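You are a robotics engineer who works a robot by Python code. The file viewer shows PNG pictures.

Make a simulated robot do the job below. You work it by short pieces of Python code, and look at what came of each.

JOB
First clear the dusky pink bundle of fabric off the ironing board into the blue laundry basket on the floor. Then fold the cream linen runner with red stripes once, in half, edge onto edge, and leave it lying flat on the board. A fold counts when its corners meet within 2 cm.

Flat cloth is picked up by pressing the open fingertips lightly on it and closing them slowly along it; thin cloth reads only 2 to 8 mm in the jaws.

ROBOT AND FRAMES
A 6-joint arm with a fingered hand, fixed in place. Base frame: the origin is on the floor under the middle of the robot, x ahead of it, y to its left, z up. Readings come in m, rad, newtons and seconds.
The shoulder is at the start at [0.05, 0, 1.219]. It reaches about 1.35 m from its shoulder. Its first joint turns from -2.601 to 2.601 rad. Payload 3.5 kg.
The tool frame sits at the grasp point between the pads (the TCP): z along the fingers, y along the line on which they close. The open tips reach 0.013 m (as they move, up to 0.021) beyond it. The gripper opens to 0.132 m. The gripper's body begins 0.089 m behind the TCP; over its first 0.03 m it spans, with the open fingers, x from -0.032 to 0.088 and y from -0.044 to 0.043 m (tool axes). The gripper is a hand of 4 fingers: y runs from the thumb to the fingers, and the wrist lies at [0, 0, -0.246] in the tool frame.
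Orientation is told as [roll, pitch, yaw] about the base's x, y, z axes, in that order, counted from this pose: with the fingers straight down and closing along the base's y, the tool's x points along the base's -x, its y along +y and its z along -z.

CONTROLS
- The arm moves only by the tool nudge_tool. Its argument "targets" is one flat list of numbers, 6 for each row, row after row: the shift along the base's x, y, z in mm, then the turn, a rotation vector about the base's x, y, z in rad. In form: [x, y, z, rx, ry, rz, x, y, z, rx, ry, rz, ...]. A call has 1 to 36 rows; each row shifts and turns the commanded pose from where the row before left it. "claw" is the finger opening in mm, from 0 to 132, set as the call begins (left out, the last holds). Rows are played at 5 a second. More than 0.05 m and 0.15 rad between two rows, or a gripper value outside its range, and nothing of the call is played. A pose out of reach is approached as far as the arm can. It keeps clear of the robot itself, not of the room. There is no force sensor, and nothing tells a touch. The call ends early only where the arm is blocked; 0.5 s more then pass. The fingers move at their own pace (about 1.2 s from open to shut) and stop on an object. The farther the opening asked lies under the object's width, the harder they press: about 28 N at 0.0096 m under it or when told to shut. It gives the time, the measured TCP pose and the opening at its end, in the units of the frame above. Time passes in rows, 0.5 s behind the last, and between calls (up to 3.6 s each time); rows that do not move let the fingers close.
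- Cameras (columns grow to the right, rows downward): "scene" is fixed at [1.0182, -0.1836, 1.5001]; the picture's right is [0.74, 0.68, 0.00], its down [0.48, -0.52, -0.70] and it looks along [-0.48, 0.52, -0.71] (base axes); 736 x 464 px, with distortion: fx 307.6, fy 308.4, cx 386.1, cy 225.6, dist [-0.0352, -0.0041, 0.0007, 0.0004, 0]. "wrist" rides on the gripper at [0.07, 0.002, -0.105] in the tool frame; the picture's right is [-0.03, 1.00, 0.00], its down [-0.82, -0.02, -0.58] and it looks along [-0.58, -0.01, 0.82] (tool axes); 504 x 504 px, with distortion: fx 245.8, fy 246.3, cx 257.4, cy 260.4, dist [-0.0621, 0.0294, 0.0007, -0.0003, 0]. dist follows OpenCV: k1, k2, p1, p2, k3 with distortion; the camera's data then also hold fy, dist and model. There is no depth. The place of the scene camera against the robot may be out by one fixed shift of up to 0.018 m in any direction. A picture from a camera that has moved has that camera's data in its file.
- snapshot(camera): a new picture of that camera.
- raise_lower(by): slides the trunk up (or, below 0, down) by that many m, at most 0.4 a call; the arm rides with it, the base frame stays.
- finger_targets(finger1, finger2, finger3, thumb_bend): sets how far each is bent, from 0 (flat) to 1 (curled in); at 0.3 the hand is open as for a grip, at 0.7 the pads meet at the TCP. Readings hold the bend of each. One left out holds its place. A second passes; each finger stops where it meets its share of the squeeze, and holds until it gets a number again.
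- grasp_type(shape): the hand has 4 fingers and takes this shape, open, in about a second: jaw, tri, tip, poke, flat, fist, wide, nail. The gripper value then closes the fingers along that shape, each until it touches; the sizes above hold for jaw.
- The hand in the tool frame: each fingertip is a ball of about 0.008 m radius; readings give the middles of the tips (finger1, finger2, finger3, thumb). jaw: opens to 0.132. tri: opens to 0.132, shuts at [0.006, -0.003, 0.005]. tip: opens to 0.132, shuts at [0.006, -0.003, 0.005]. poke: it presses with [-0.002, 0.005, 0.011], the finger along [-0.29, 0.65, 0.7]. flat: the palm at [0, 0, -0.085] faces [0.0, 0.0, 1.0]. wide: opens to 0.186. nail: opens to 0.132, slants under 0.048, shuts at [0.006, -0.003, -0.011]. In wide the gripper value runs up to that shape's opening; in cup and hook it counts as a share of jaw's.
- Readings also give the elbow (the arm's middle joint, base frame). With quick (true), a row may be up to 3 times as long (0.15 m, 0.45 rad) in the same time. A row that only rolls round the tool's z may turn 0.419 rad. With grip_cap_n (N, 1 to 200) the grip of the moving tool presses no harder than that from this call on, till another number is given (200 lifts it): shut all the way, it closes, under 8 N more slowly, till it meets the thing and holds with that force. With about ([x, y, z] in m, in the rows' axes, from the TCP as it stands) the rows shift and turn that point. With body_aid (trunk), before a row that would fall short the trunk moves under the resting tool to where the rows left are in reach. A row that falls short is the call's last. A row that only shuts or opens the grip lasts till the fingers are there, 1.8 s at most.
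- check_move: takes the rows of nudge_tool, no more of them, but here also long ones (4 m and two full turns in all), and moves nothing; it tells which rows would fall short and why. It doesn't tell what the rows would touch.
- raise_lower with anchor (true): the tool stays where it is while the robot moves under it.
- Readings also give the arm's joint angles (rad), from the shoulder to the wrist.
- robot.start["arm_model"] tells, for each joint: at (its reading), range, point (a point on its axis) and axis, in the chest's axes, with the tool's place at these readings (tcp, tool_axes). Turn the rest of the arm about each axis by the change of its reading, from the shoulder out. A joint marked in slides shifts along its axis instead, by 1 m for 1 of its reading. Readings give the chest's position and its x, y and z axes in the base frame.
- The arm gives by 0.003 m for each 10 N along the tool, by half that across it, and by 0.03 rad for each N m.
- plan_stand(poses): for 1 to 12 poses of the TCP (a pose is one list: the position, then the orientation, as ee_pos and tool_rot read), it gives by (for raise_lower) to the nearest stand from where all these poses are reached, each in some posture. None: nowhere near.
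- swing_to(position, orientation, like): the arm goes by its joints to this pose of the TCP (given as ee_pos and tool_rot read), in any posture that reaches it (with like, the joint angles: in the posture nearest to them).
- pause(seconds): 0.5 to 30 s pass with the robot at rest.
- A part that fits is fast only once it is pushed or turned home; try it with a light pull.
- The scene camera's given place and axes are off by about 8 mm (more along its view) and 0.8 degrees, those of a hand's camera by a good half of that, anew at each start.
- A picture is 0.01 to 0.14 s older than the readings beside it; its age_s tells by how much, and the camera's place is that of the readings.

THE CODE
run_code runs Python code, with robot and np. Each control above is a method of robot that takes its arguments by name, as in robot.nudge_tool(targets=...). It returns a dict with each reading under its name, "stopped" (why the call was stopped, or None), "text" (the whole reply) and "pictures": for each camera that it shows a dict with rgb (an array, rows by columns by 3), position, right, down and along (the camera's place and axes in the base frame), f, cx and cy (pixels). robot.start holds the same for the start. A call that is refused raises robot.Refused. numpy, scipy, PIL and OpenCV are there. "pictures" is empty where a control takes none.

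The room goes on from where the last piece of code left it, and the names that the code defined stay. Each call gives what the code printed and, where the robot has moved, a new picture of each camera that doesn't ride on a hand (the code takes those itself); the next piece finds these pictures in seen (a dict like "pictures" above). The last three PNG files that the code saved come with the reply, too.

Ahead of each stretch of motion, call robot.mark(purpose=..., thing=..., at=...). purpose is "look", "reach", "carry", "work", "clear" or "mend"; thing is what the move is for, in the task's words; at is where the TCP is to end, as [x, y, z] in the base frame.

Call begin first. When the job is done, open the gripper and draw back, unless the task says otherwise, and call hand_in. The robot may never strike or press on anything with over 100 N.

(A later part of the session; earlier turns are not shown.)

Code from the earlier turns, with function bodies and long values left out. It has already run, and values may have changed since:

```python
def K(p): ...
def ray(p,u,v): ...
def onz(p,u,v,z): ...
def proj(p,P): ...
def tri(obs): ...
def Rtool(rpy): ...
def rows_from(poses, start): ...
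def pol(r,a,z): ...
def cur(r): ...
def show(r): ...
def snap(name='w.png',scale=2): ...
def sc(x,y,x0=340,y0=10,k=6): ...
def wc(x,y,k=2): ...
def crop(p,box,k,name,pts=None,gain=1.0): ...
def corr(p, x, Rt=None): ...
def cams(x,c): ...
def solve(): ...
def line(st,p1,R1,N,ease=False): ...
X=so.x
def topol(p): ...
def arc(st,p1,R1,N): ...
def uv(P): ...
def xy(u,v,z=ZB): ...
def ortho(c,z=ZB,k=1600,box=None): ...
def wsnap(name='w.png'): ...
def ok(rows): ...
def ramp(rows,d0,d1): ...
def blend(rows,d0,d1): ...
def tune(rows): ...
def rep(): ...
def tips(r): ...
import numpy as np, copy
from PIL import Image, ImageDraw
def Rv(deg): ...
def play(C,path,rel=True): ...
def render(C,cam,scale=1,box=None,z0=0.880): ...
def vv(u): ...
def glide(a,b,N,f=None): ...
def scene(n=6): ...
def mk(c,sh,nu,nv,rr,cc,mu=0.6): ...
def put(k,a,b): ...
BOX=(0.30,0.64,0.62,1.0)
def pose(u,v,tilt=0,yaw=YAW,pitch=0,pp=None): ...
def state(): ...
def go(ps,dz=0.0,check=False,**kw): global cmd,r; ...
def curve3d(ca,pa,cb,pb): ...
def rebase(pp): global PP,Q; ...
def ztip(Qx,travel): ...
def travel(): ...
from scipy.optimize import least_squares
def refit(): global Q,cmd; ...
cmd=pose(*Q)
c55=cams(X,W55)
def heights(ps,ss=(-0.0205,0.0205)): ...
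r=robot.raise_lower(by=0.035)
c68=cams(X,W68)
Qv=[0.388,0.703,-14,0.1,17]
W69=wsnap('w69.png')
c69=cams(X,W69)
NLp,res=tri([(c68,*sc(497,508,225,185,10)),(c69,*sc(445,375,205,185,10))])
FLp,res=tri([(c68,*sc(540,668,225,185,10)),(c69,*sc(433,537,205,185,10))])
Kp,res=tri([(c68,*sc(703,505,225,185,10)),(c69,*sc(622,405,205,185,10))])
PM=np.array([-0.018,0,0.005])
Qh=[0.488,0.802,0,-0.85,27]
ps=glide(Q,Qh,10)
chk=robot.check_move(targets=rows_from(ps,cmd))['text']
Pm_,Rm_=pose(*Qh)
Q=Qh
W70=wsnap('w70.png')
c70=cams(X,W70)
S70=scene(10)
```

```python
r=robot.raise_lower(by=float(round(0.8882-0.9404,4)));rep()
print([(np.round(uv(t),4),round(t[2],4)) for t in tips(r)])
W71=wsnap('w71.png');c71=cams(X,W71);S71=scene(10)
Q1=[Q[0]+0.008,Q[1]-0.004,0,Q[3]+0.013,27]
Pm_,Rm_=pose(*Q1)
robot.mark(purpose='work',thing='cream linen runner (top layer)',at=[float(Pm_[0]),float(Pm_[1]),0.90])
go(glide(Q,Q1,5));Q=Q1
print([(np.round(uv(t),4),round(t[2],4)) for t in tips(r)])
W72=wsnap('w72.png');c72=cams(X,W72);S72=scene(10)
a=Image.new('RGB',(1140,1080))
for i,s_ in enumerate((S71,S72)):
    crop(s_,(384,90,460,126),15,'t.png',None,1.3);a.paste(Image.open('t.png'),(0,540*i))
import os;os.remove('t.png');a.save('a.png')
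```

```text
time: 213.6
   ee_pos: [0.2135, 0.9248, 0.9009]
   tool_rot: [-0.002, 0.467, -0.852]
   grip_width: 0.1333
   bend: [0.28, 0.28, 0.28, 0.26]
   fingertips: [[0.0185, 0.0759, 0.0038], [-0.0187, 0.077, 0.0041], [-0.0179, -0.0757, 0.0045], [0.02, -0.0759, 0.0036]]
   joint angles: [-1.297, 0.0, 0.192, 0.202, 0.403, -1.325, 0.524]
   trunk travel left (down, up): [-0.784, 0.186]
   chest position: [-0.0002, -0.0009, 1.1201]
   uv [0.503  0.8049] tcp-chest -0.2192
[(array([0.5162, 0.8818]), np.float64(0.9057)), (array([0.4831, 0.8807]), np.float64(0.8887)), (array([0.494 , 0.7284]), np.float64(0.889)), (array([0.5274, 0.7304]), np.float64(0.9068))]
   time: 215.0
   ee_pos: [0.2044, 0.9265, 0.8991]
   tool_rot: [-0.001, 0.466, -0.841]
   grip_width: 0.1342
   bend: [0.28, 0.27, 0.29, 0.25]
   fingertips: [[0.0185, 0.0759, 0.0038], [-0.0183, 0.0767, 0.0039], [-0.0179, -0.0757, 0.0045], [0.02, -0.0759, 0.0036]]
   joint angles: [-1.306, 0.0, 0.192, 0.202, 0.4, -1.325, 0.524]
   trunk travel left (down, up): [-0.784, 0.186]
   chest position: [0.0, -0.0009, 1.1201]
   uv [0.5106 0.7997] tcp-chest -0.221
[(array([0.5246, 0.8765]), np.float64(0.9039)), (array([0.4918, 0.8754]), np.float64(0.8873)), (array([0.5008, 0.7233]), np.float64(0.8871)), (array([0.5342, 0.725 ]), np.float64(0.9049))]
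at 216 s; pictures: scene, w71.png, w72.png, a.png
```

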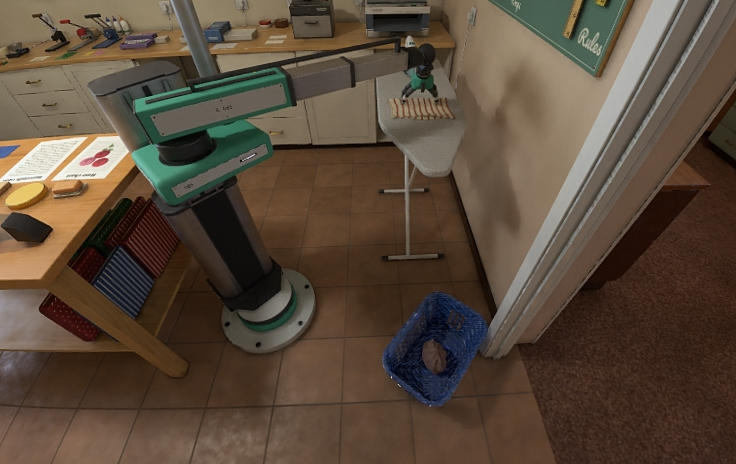

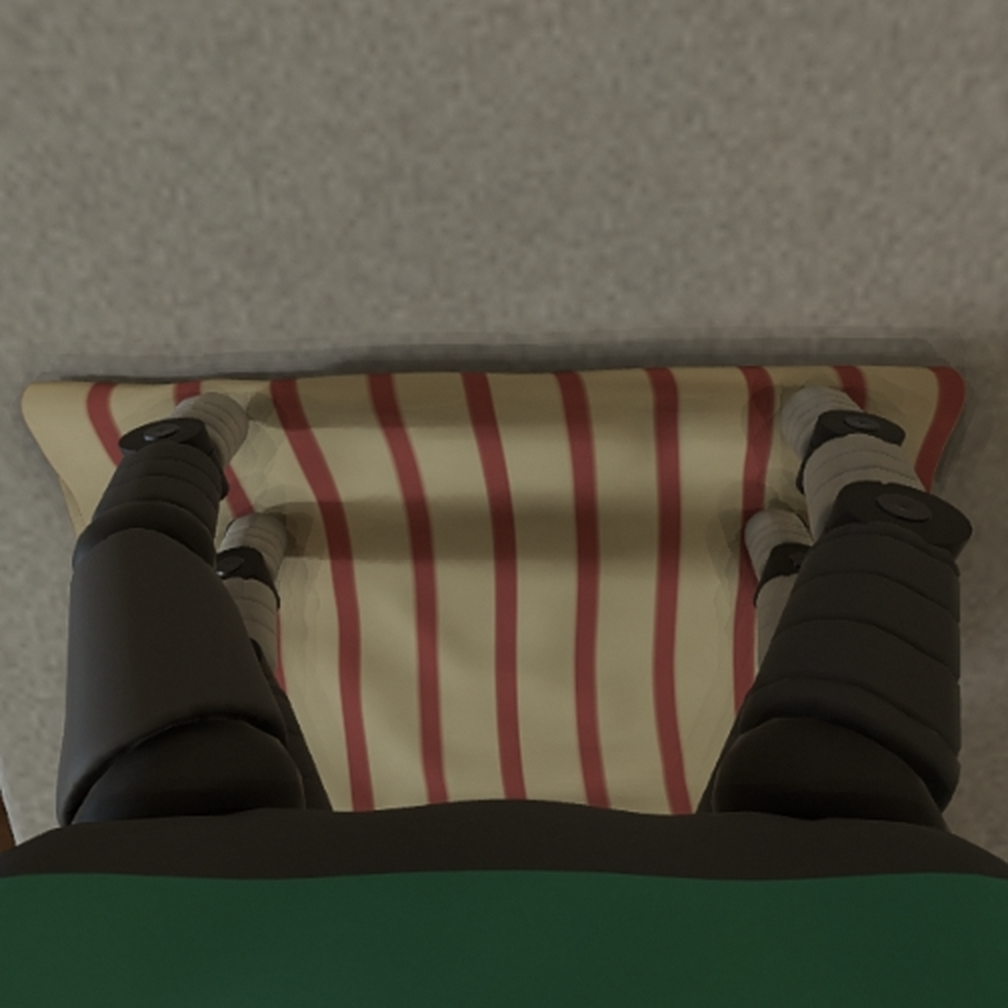

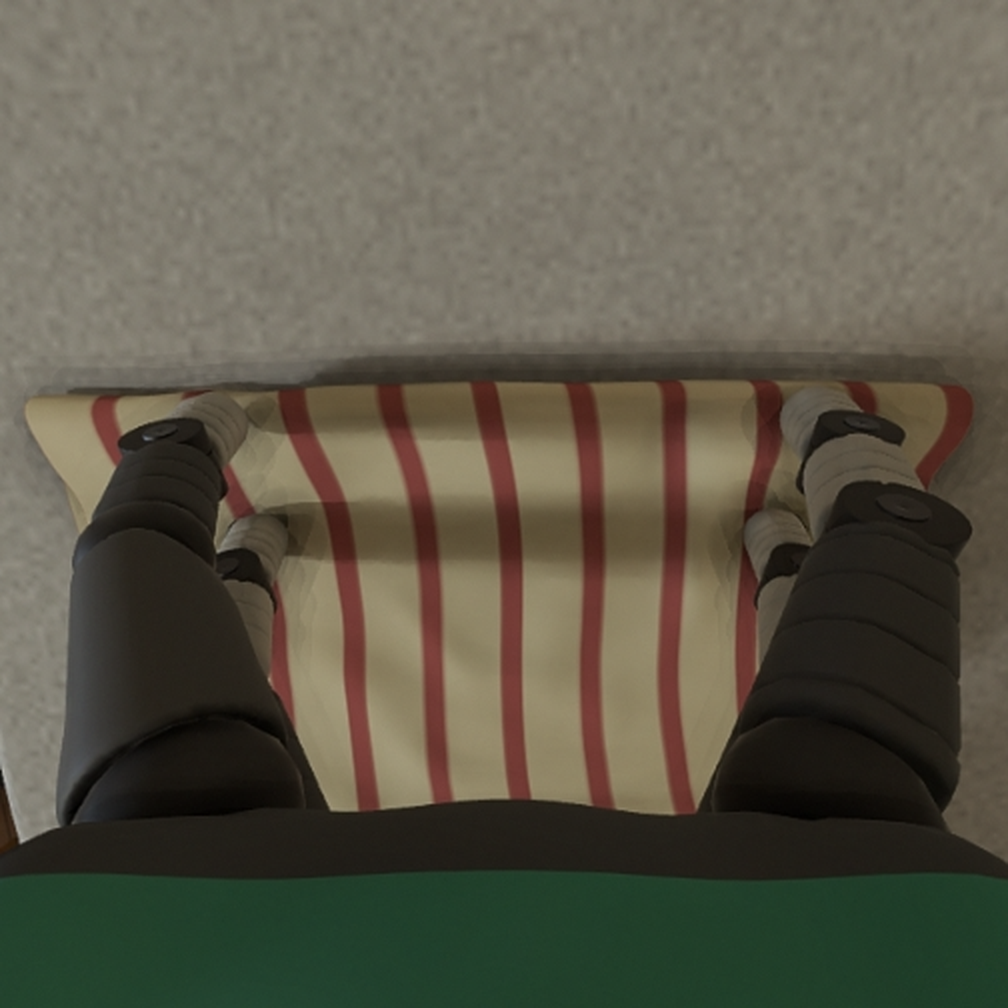

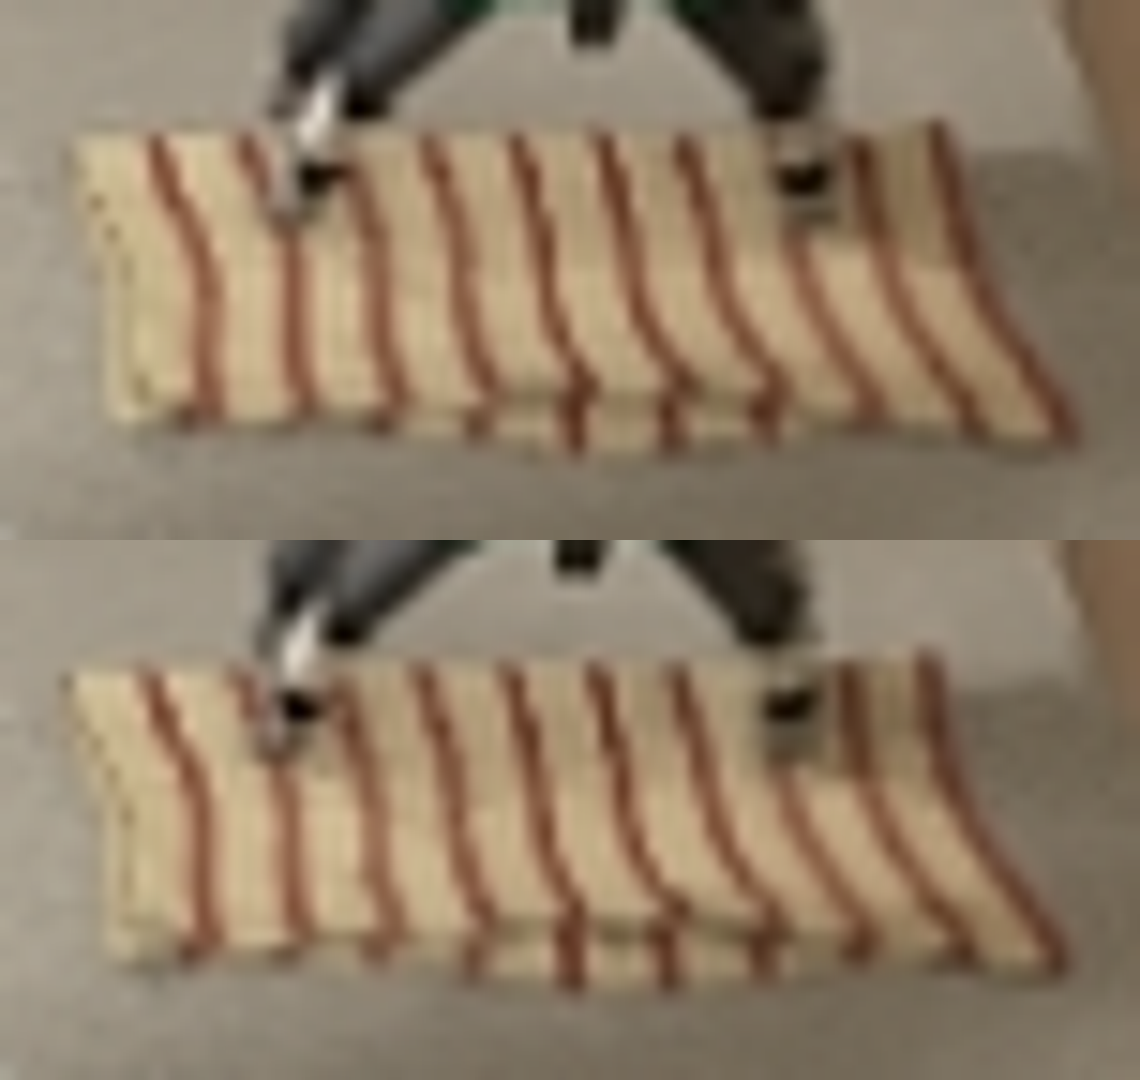

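```python
from scipy import ndimage as ndi
def shift(Sa,Sb_,box,z=0.881):
    x0,y0,x1,y1=box
    A=ndi.gaussian_filter(Sa['rgb'].astype(float),(0.6,0.6,0));B=ndi.gaussian_filter(Sb_['rgb'].astype(float),(0.6,0.6,0))
    ys,xs=np.mgrid[y0:y1+.01:0.5,x0:x1+.01:0.5]
    def samp(I,dx,dy): return np.stack([ndi.map_coordinates(I[y0-8:y1+9,x0-8:x1+9,k],[ys-y0+8+dy,xs-x0+8+dx],order=3) for k in range(3)],-1)
    a=samp(A,0,0)
    s=least_squares(lambda p:(samp(B,p[0],p[1])*p[2]-a).ravel(),[0,0,1.]).x
    cx,cy=(x0+x1)/2,(y0+y1)/2
    return np.round(s,2),np.round((uv(onz(Sa,cx+s[0],cy+s[1],z))-uv(onz(Sa,cx,cy,z)))*1000,1)
for nm,b in dict(FR=(450,117,458,122),bulge=(420,119,431,123),hemL=(396,115,406,120),NL=(389,116,394,121),foldL=(387,96,397,101),foldM=(412,96,428,101),foldR=(443,95,450,101),board=(458,132,468,142)).items():
    print(nm,shift(S71,S72,b))
```

```text
FR (array([-0.52, -0.78,  1.01]), array([ 6.8, -0.8]))
bulge (array([-0.21, -0.15,  1.  ]), array([ 1.3, -0.7]))
hemL (array([-0.19, -0.64,  0.98]), array([ 5.7, -0.3]))
NL (array([-0.35, -0.61,  1.01]), array([ 5.4, -1.2]))
foldL (array([-0.35, -0.45,  1.  ]), array([ 5. , -1.3]))
foldM (array([-0.49, -0.6 ,  1.01]), array([ 6.6, -1.5]))
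foldR (array([-0.67, -0.47,  1.  ]), array([ 5.2, -2.2]))
board (array([ 0.01, -0.01,  1.  ]), array([0.1, 0.1]))
at 216 s; pictures: none, as the robot has not moved
```

```python
Qe=[0.275,0.797,0,-0.80,33]
Pm_,Rm_=pose(*Qe)
robot.mark(purpose='clear',thing='cream linen runner',at=[float(Pm_[0]),float(Pm_[1]),1.015])
r=robot.raise_lower(by=0.10)
W73=wsnap('w73.png');c73=cams(X,W73)
ps=glide(Q,Qe,9)
chk=robot.check_move(targets=rows_from(ps,cmd))['text'];print(chk)
go(ps,check=not chk.startswith('every row'));Q=Qe
W74=wsnap('w74.png');c74=cams(X,W74)
ortho(c74,0.881,2400,BOX).save('o.png')
S74=scene(10);crop(S74,(384,78,460,136),15,'a.png',None,1.3)
```

```text
every row is in reach
fingertips at the last pose, as now bent (base frame): [[0.402, 0.834, 1.019], [0.423, 0.812, 1.0], [0.313, 0.706, 1.0], [0.292, 0.729, 1.02]]
   time: 219.3
   ee_pos: [0.3608, 0.7689, 1.0131]
   tool_rot: [0.004, 0.571, -0.804]
   grip_width: 0.1337
   bend: [0.28, 0.29, 0.28, 0.25]
   fingertips: [[0.0185, 0.0759, 0.0038], [-0.0178, 0.0762, 0.0032], [-0.0178, -0.077, 0.0049], [0.02, -0.0759, 0.0036]]
   joint angles: [-1.033, 0.0, 0.147, 0.155, 0.553, -1.424, 0.227]
   trunk travel left (down, up): [-0.884, 0.086]
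   chest position: [0.0, 0.0009, 1.2202]
   uv [0.2886 0.7988] tcp-chest -0.2071
at 219 s; pictures: scene, w74.png, o.png, a.png
```

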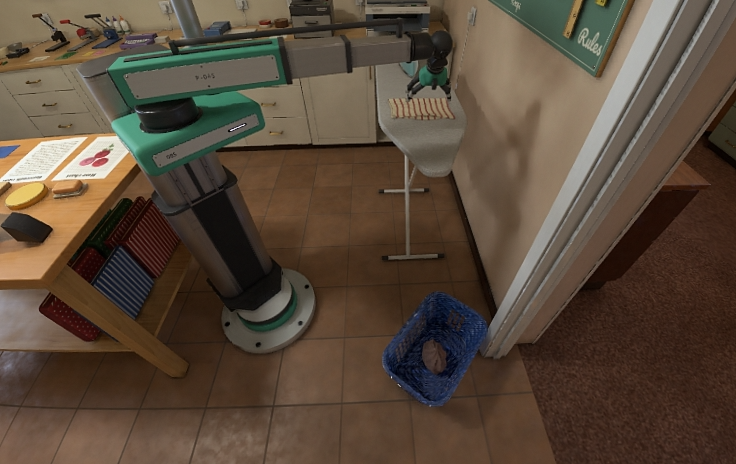

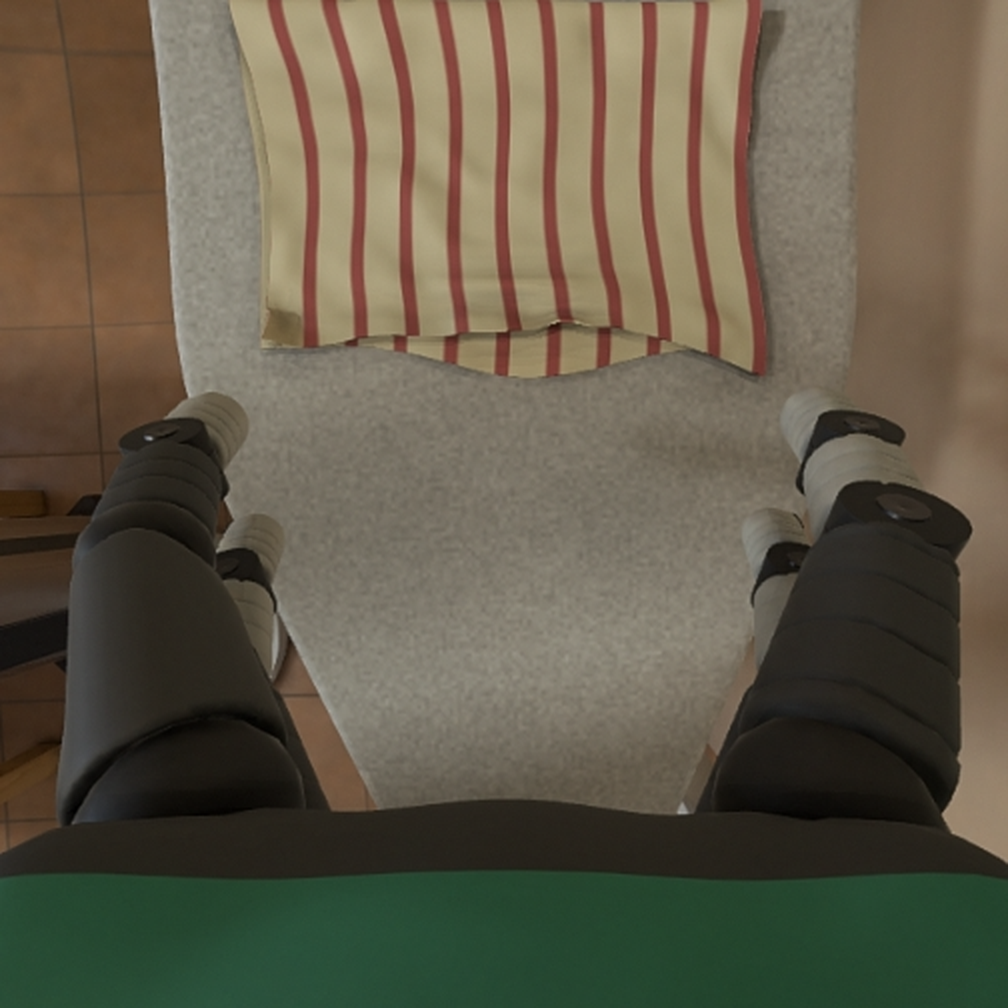

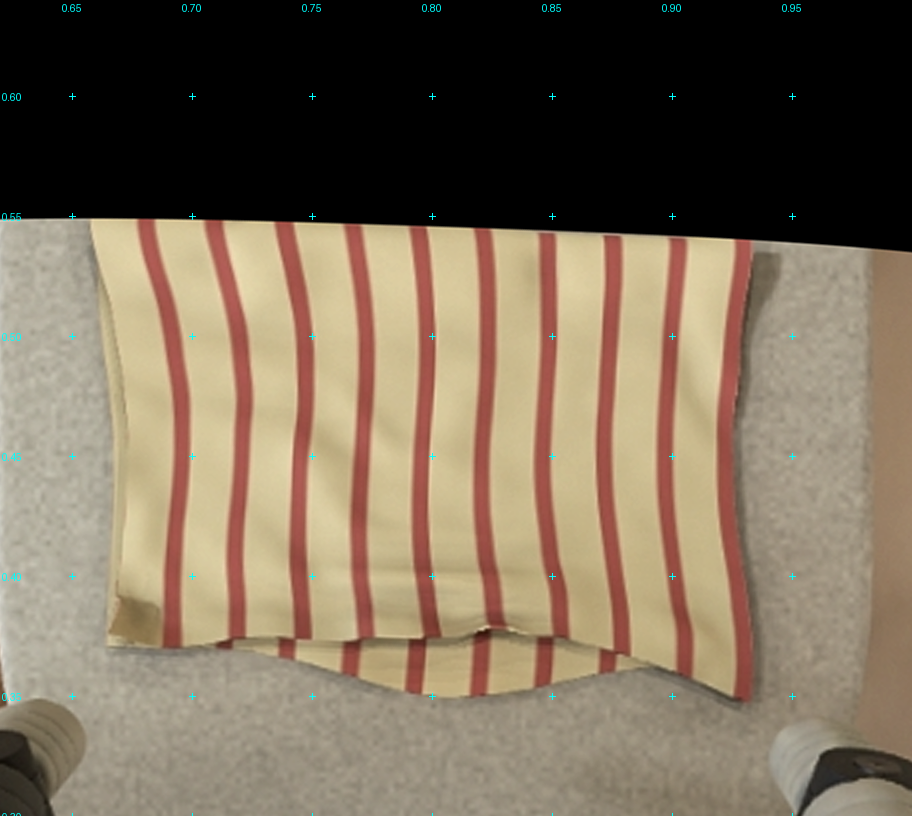

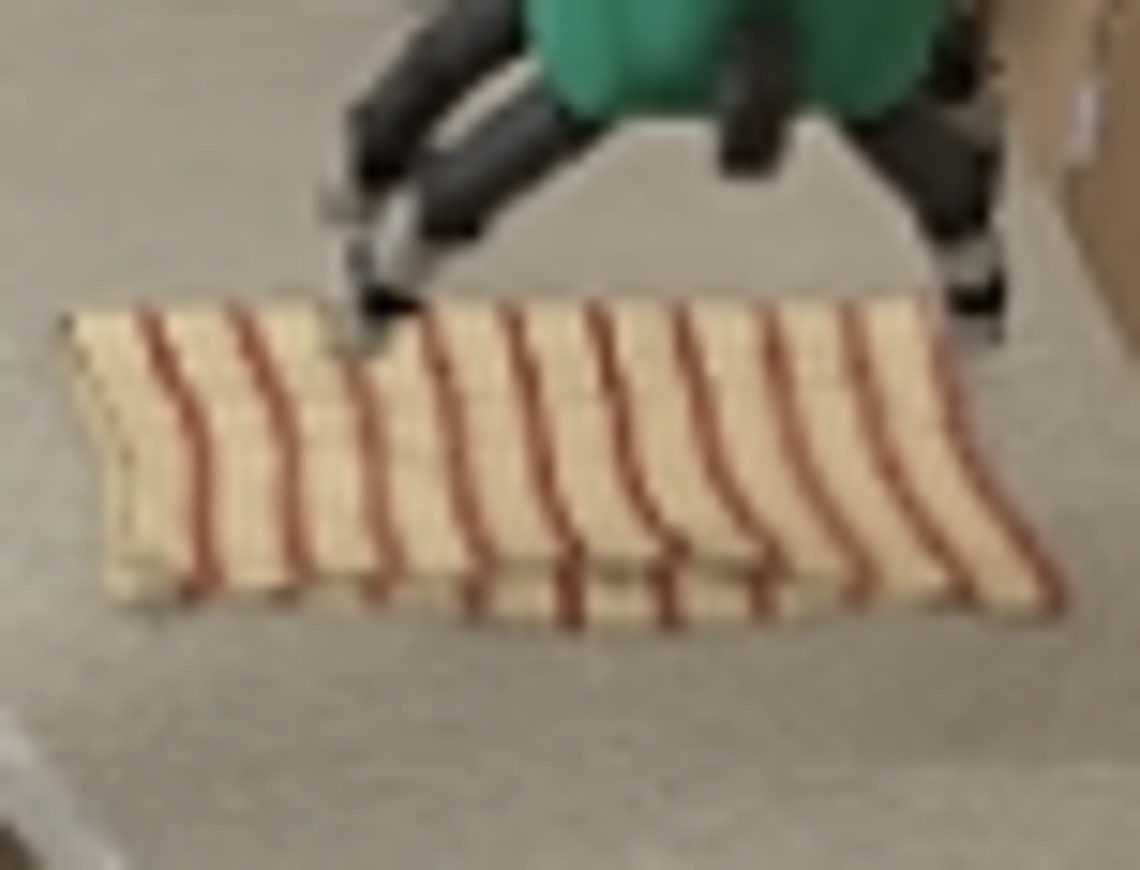

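```python
o1=ortho(c55,0.879,5000,(0.335,0.405,0.75,0.95));o2=ortho(c74,0.879,5000,(0.335,0.405,0.75,0.95))
a=Image.new('RGB',(1000,700));a.paste(o1,(0,0));a.paste(o2,(0,350));a.save('o.png')
def wavg(n=6):
    ps_=[robot.snapshot(camera='wrist')['pictures']['wrist']['rgb'] for _ in range(n)]
    q=dict(c74);q['rgb']=np.mean(ps_,0).round().astype('u1');return q
A74=wavg()
crop(A74,(120,140,170,185),20,'b.png',None,1.3)
crop(A74,(330,155,395,200),16,'c.png',None,1.3)
print(uv(c74['position']),c74['position'][2])
```

```text
[0.2873 0.7988] 1.1418884675691239
at 219 s; pictures: o.png, b.png, c.png
```

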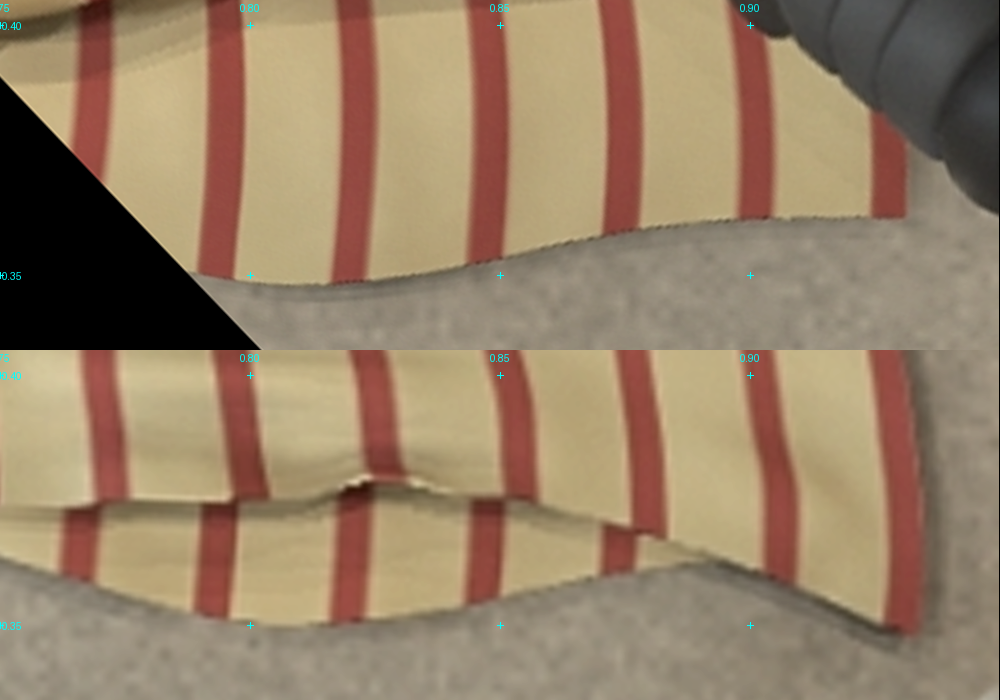

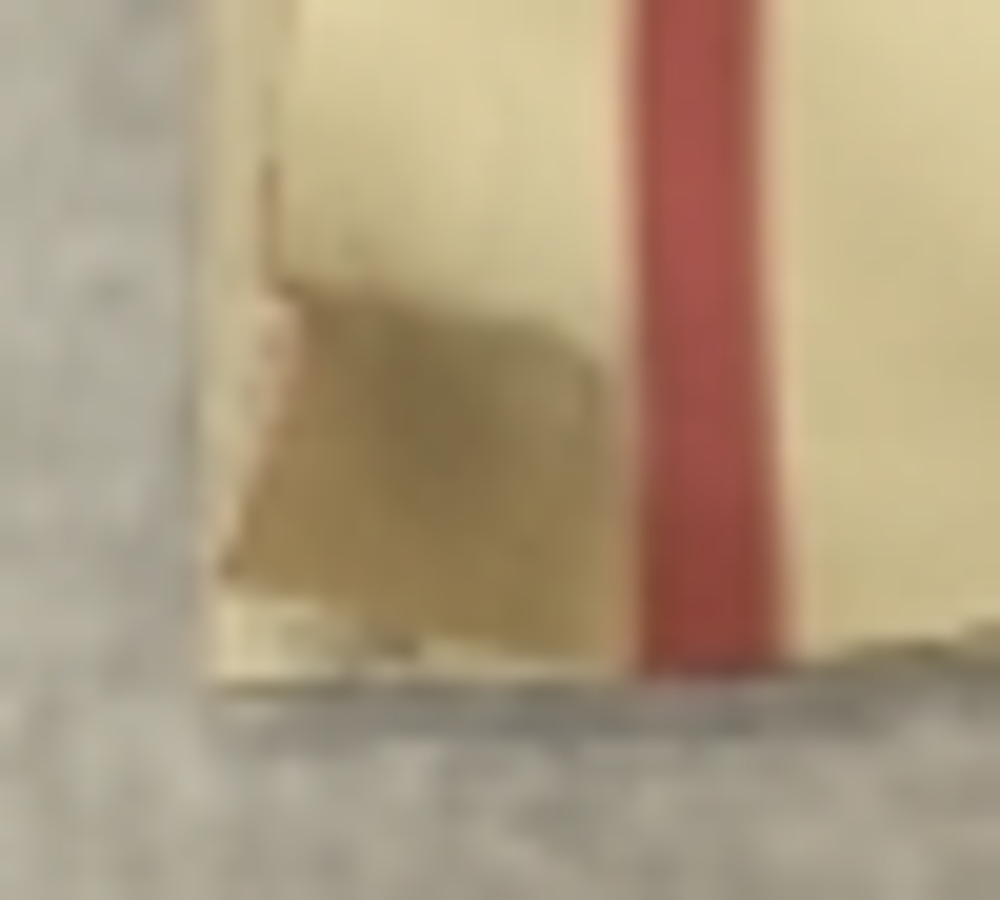

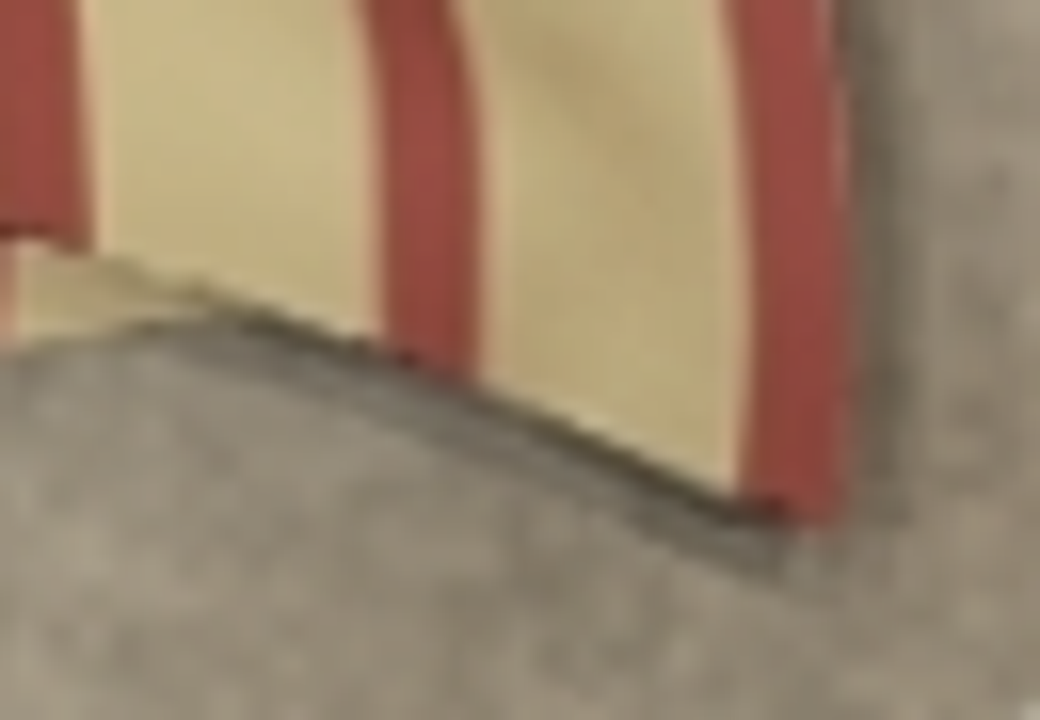

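```python
NL=onz(c74,*sc(200,685,120,140,20),0.879)
for z in (0.886,0.8895,0.893):
    F=onz(c74,*sc(215,582,120,140,20),z);print('FL',z,np.round(uv(F)-uv(NL),4),round(np.linalg.norm(F-NL),4))
a=Image.new('RGB',(1000,1000))
for i,(W_,b) in enumerate(((W72,(0,180,50,230)),(W72,(450,175,500,225)),(W73,(125,180,175,230)),(W73,(360,180,410,230)))):
    crop(W_,b,10,'t.png',None,1.5);a.paste(Image.open('t.png'),(500*(i%2),500*(i//2)))
os.remove('t.png');a.save('b.png')
Image.fromarray(W73['rgb']).resize((1008,1008),Image.BICUBIC).save('c.png')
crop(S74,(370,280,500,415),7,'a.png',None,1.5)
```

```text
FL 0.886 [0.0031 0.0046] 0.0089
FL 0.8895 [0.0019 0.0064] 0.0125
FL 0.893 [0.0007 0.0082] 0.0163
at 219 s; pictures: b.png, c.png, a.png
```

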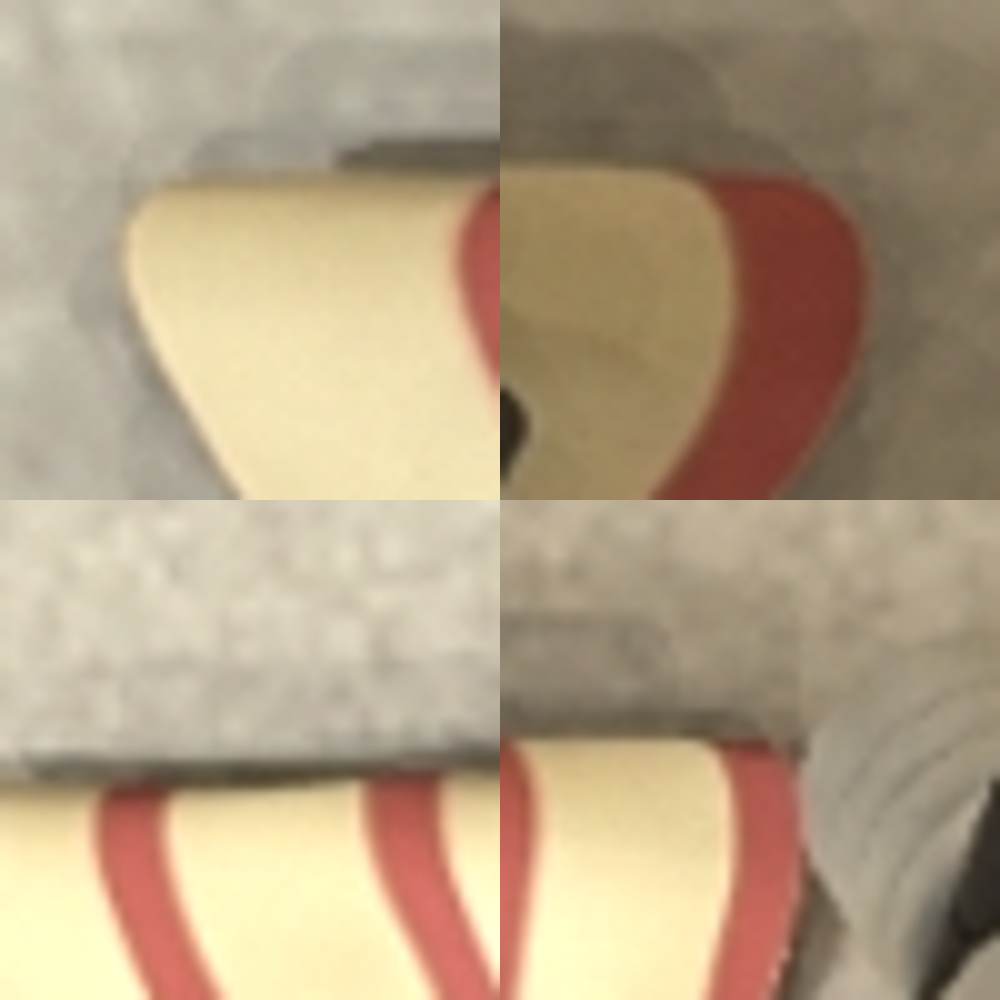

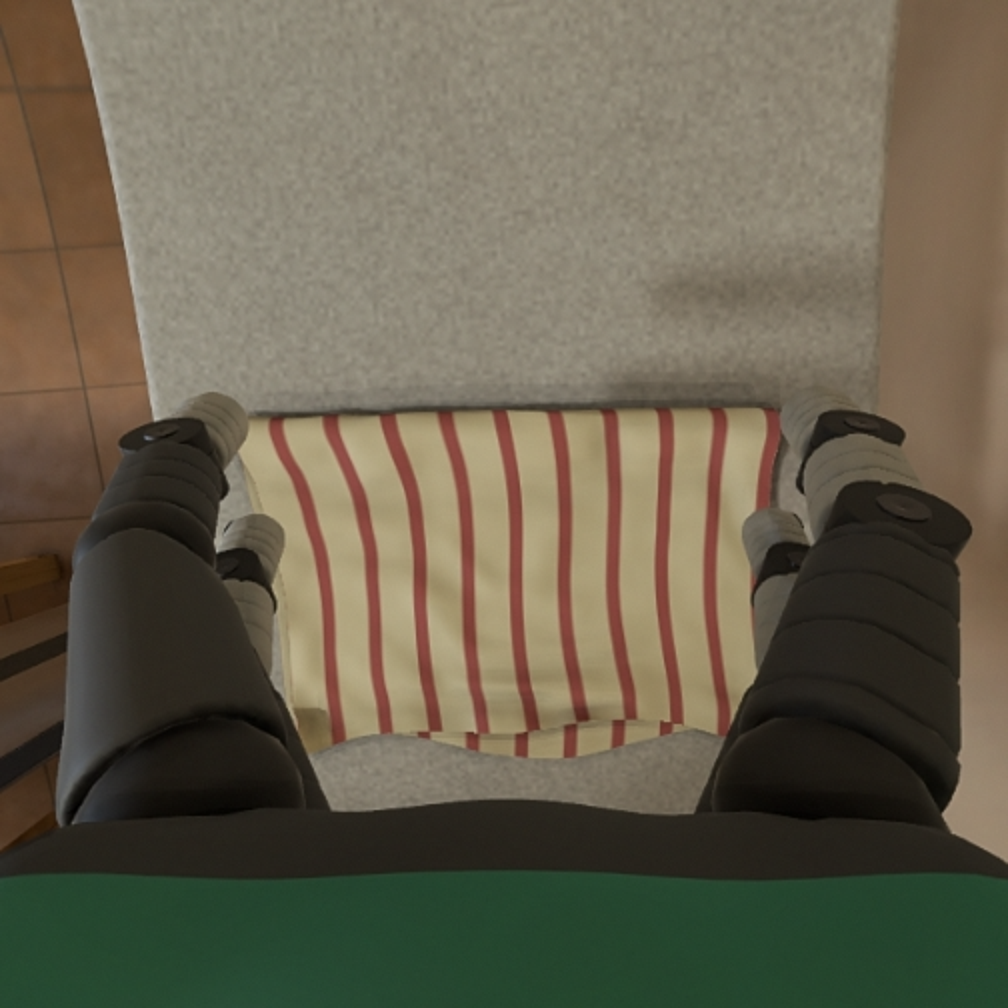

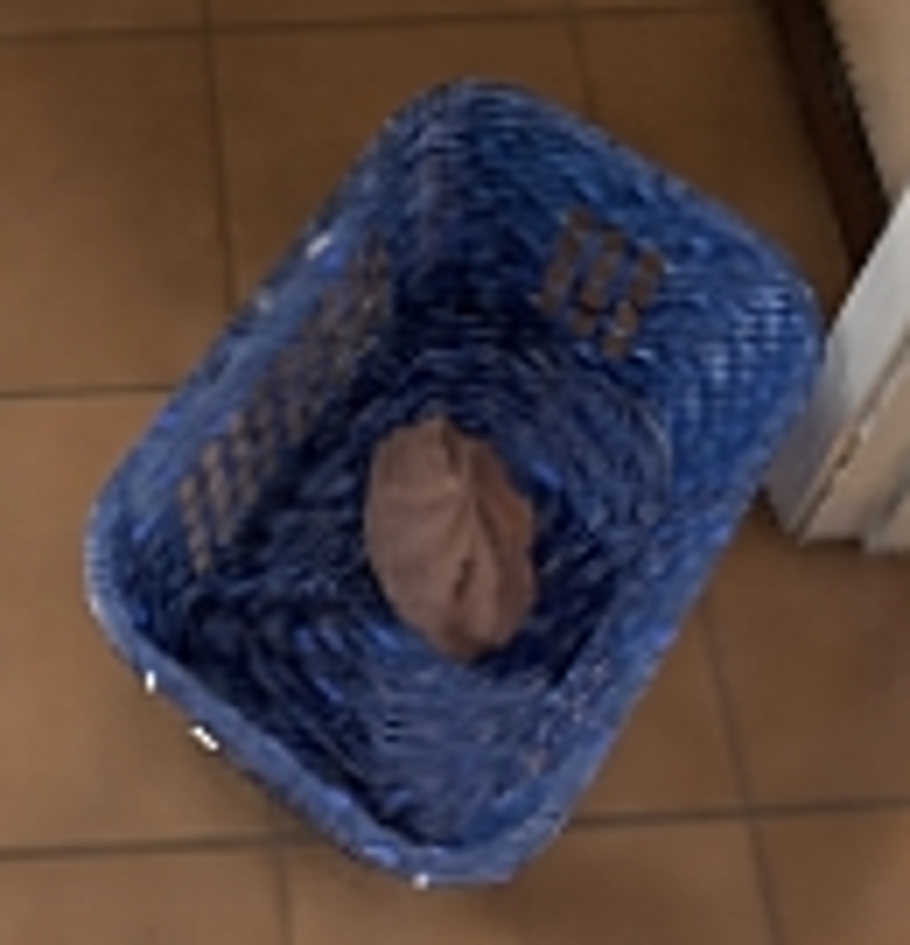

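```python
P_,res=tri([(c72,*sc(238,290,450,175,10)),(c73,*sc(235,330,360,180,10))]);print('fold crest right',np.round(uv(P_),4),round(P_[2],4),res)
P_,res=tri([(c72,*sc(455,260,0,180,10)),(c73,*sc(95,335,125,180,10))]);print('fold crest left',np.round(uv(P_),4),round(P_[2],4),res)
for nm,a_,b_ in (('hem .82',(583,721),(563,322)),('hem .80',(529,730),(515,330)),('hem .85',(630,719),(616,327)),('hem .77',(482,733),(462,333)),('bottom .82',(570,757),(553,376))):
    P_,res=tri([(c73,*wc(*a_)),(c74,*wc(*b_))]);print(nm,np.round(uv(P_),4),round(P_[2],4),res)
r=robot.pause(seconds=6)
A75=wavg()
d=np.abs(ndi.gaussian_filter(A75['rgb'].astype(float)-A74['rgb'].astype(float),(1,1,0))).max(2)
print('largest change over the runner',d[:200,110:400].max())
for nm,b in dict(FL=(128,152,150,176),FR=(368,172,388,192),hem=(255,152,300,172)).items(): print(nm,shift(A74,A75,b))
crop(A75,(105,0,405,205),3,'b.png',None,1.2)
```

```text
fold crest right [0.5251 0.9177] 0.8977 [array([-0. , -0.4]), array([-0. ,  0.2])]
fold crest left [0.5408 0.6757] 0.8828 [array([-0. , -0.6]), array([0. , 0.3])]
hem .82 [0.3755 0.8255] 0.8879 [array([-0.4, -0. ]), array([0.4, 0. ])]
hem .80 [0.3721 0.7985] 0.8881 [array([ 1.8, -0.1]), array([-1.9,  0. ])]
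hem .85 [0.3731 0.8523] 0.8852 [array([0.4, 0. ]), array([-0.5,  0.1])]
hem .77 [0.3717 0.7722] 0.8877 [array([ 0.9, -0.1]), array([-1.,  0.])]
bottom .82 [0.3496 0.8191] 0.8813 [array([ 0.5, -0. ]), array([-0.6,  0. ])]
largest change over the runner 17.42350650239031
FL (array([-0.22, -0.02,  1.03]), array([ 0. , -0.2]))
FR (array([0.06, 0.05, 1.02]), array([-0.1,  0.1]))
hem (array([-0.08,  0.08,  1.03]), array([-0.1, -0.1]))
at 225 s; pictures: scene, b.png
```

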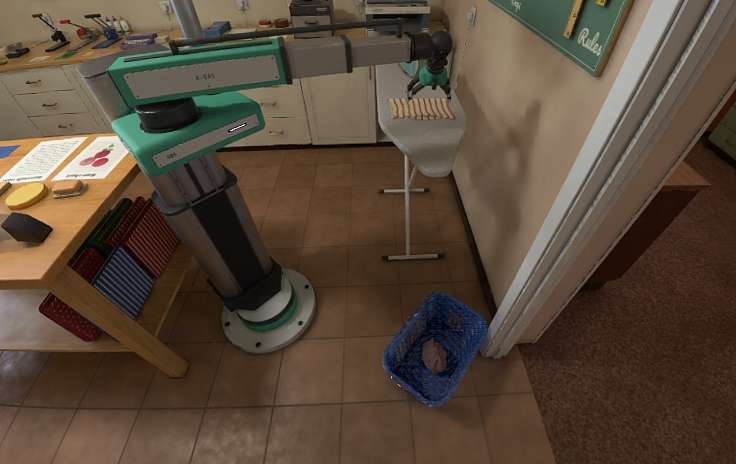

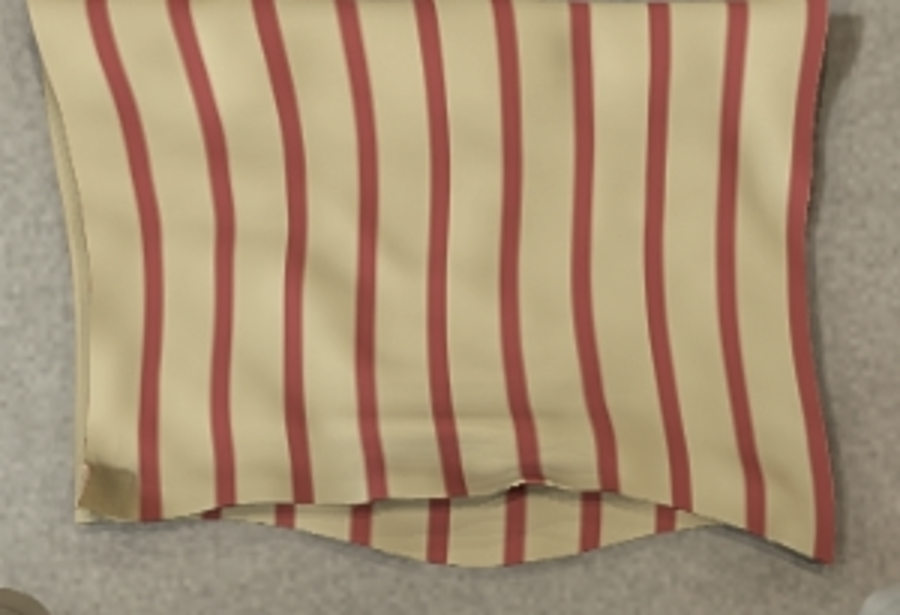

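Request:
hand_in()

```text
Handed in.
```

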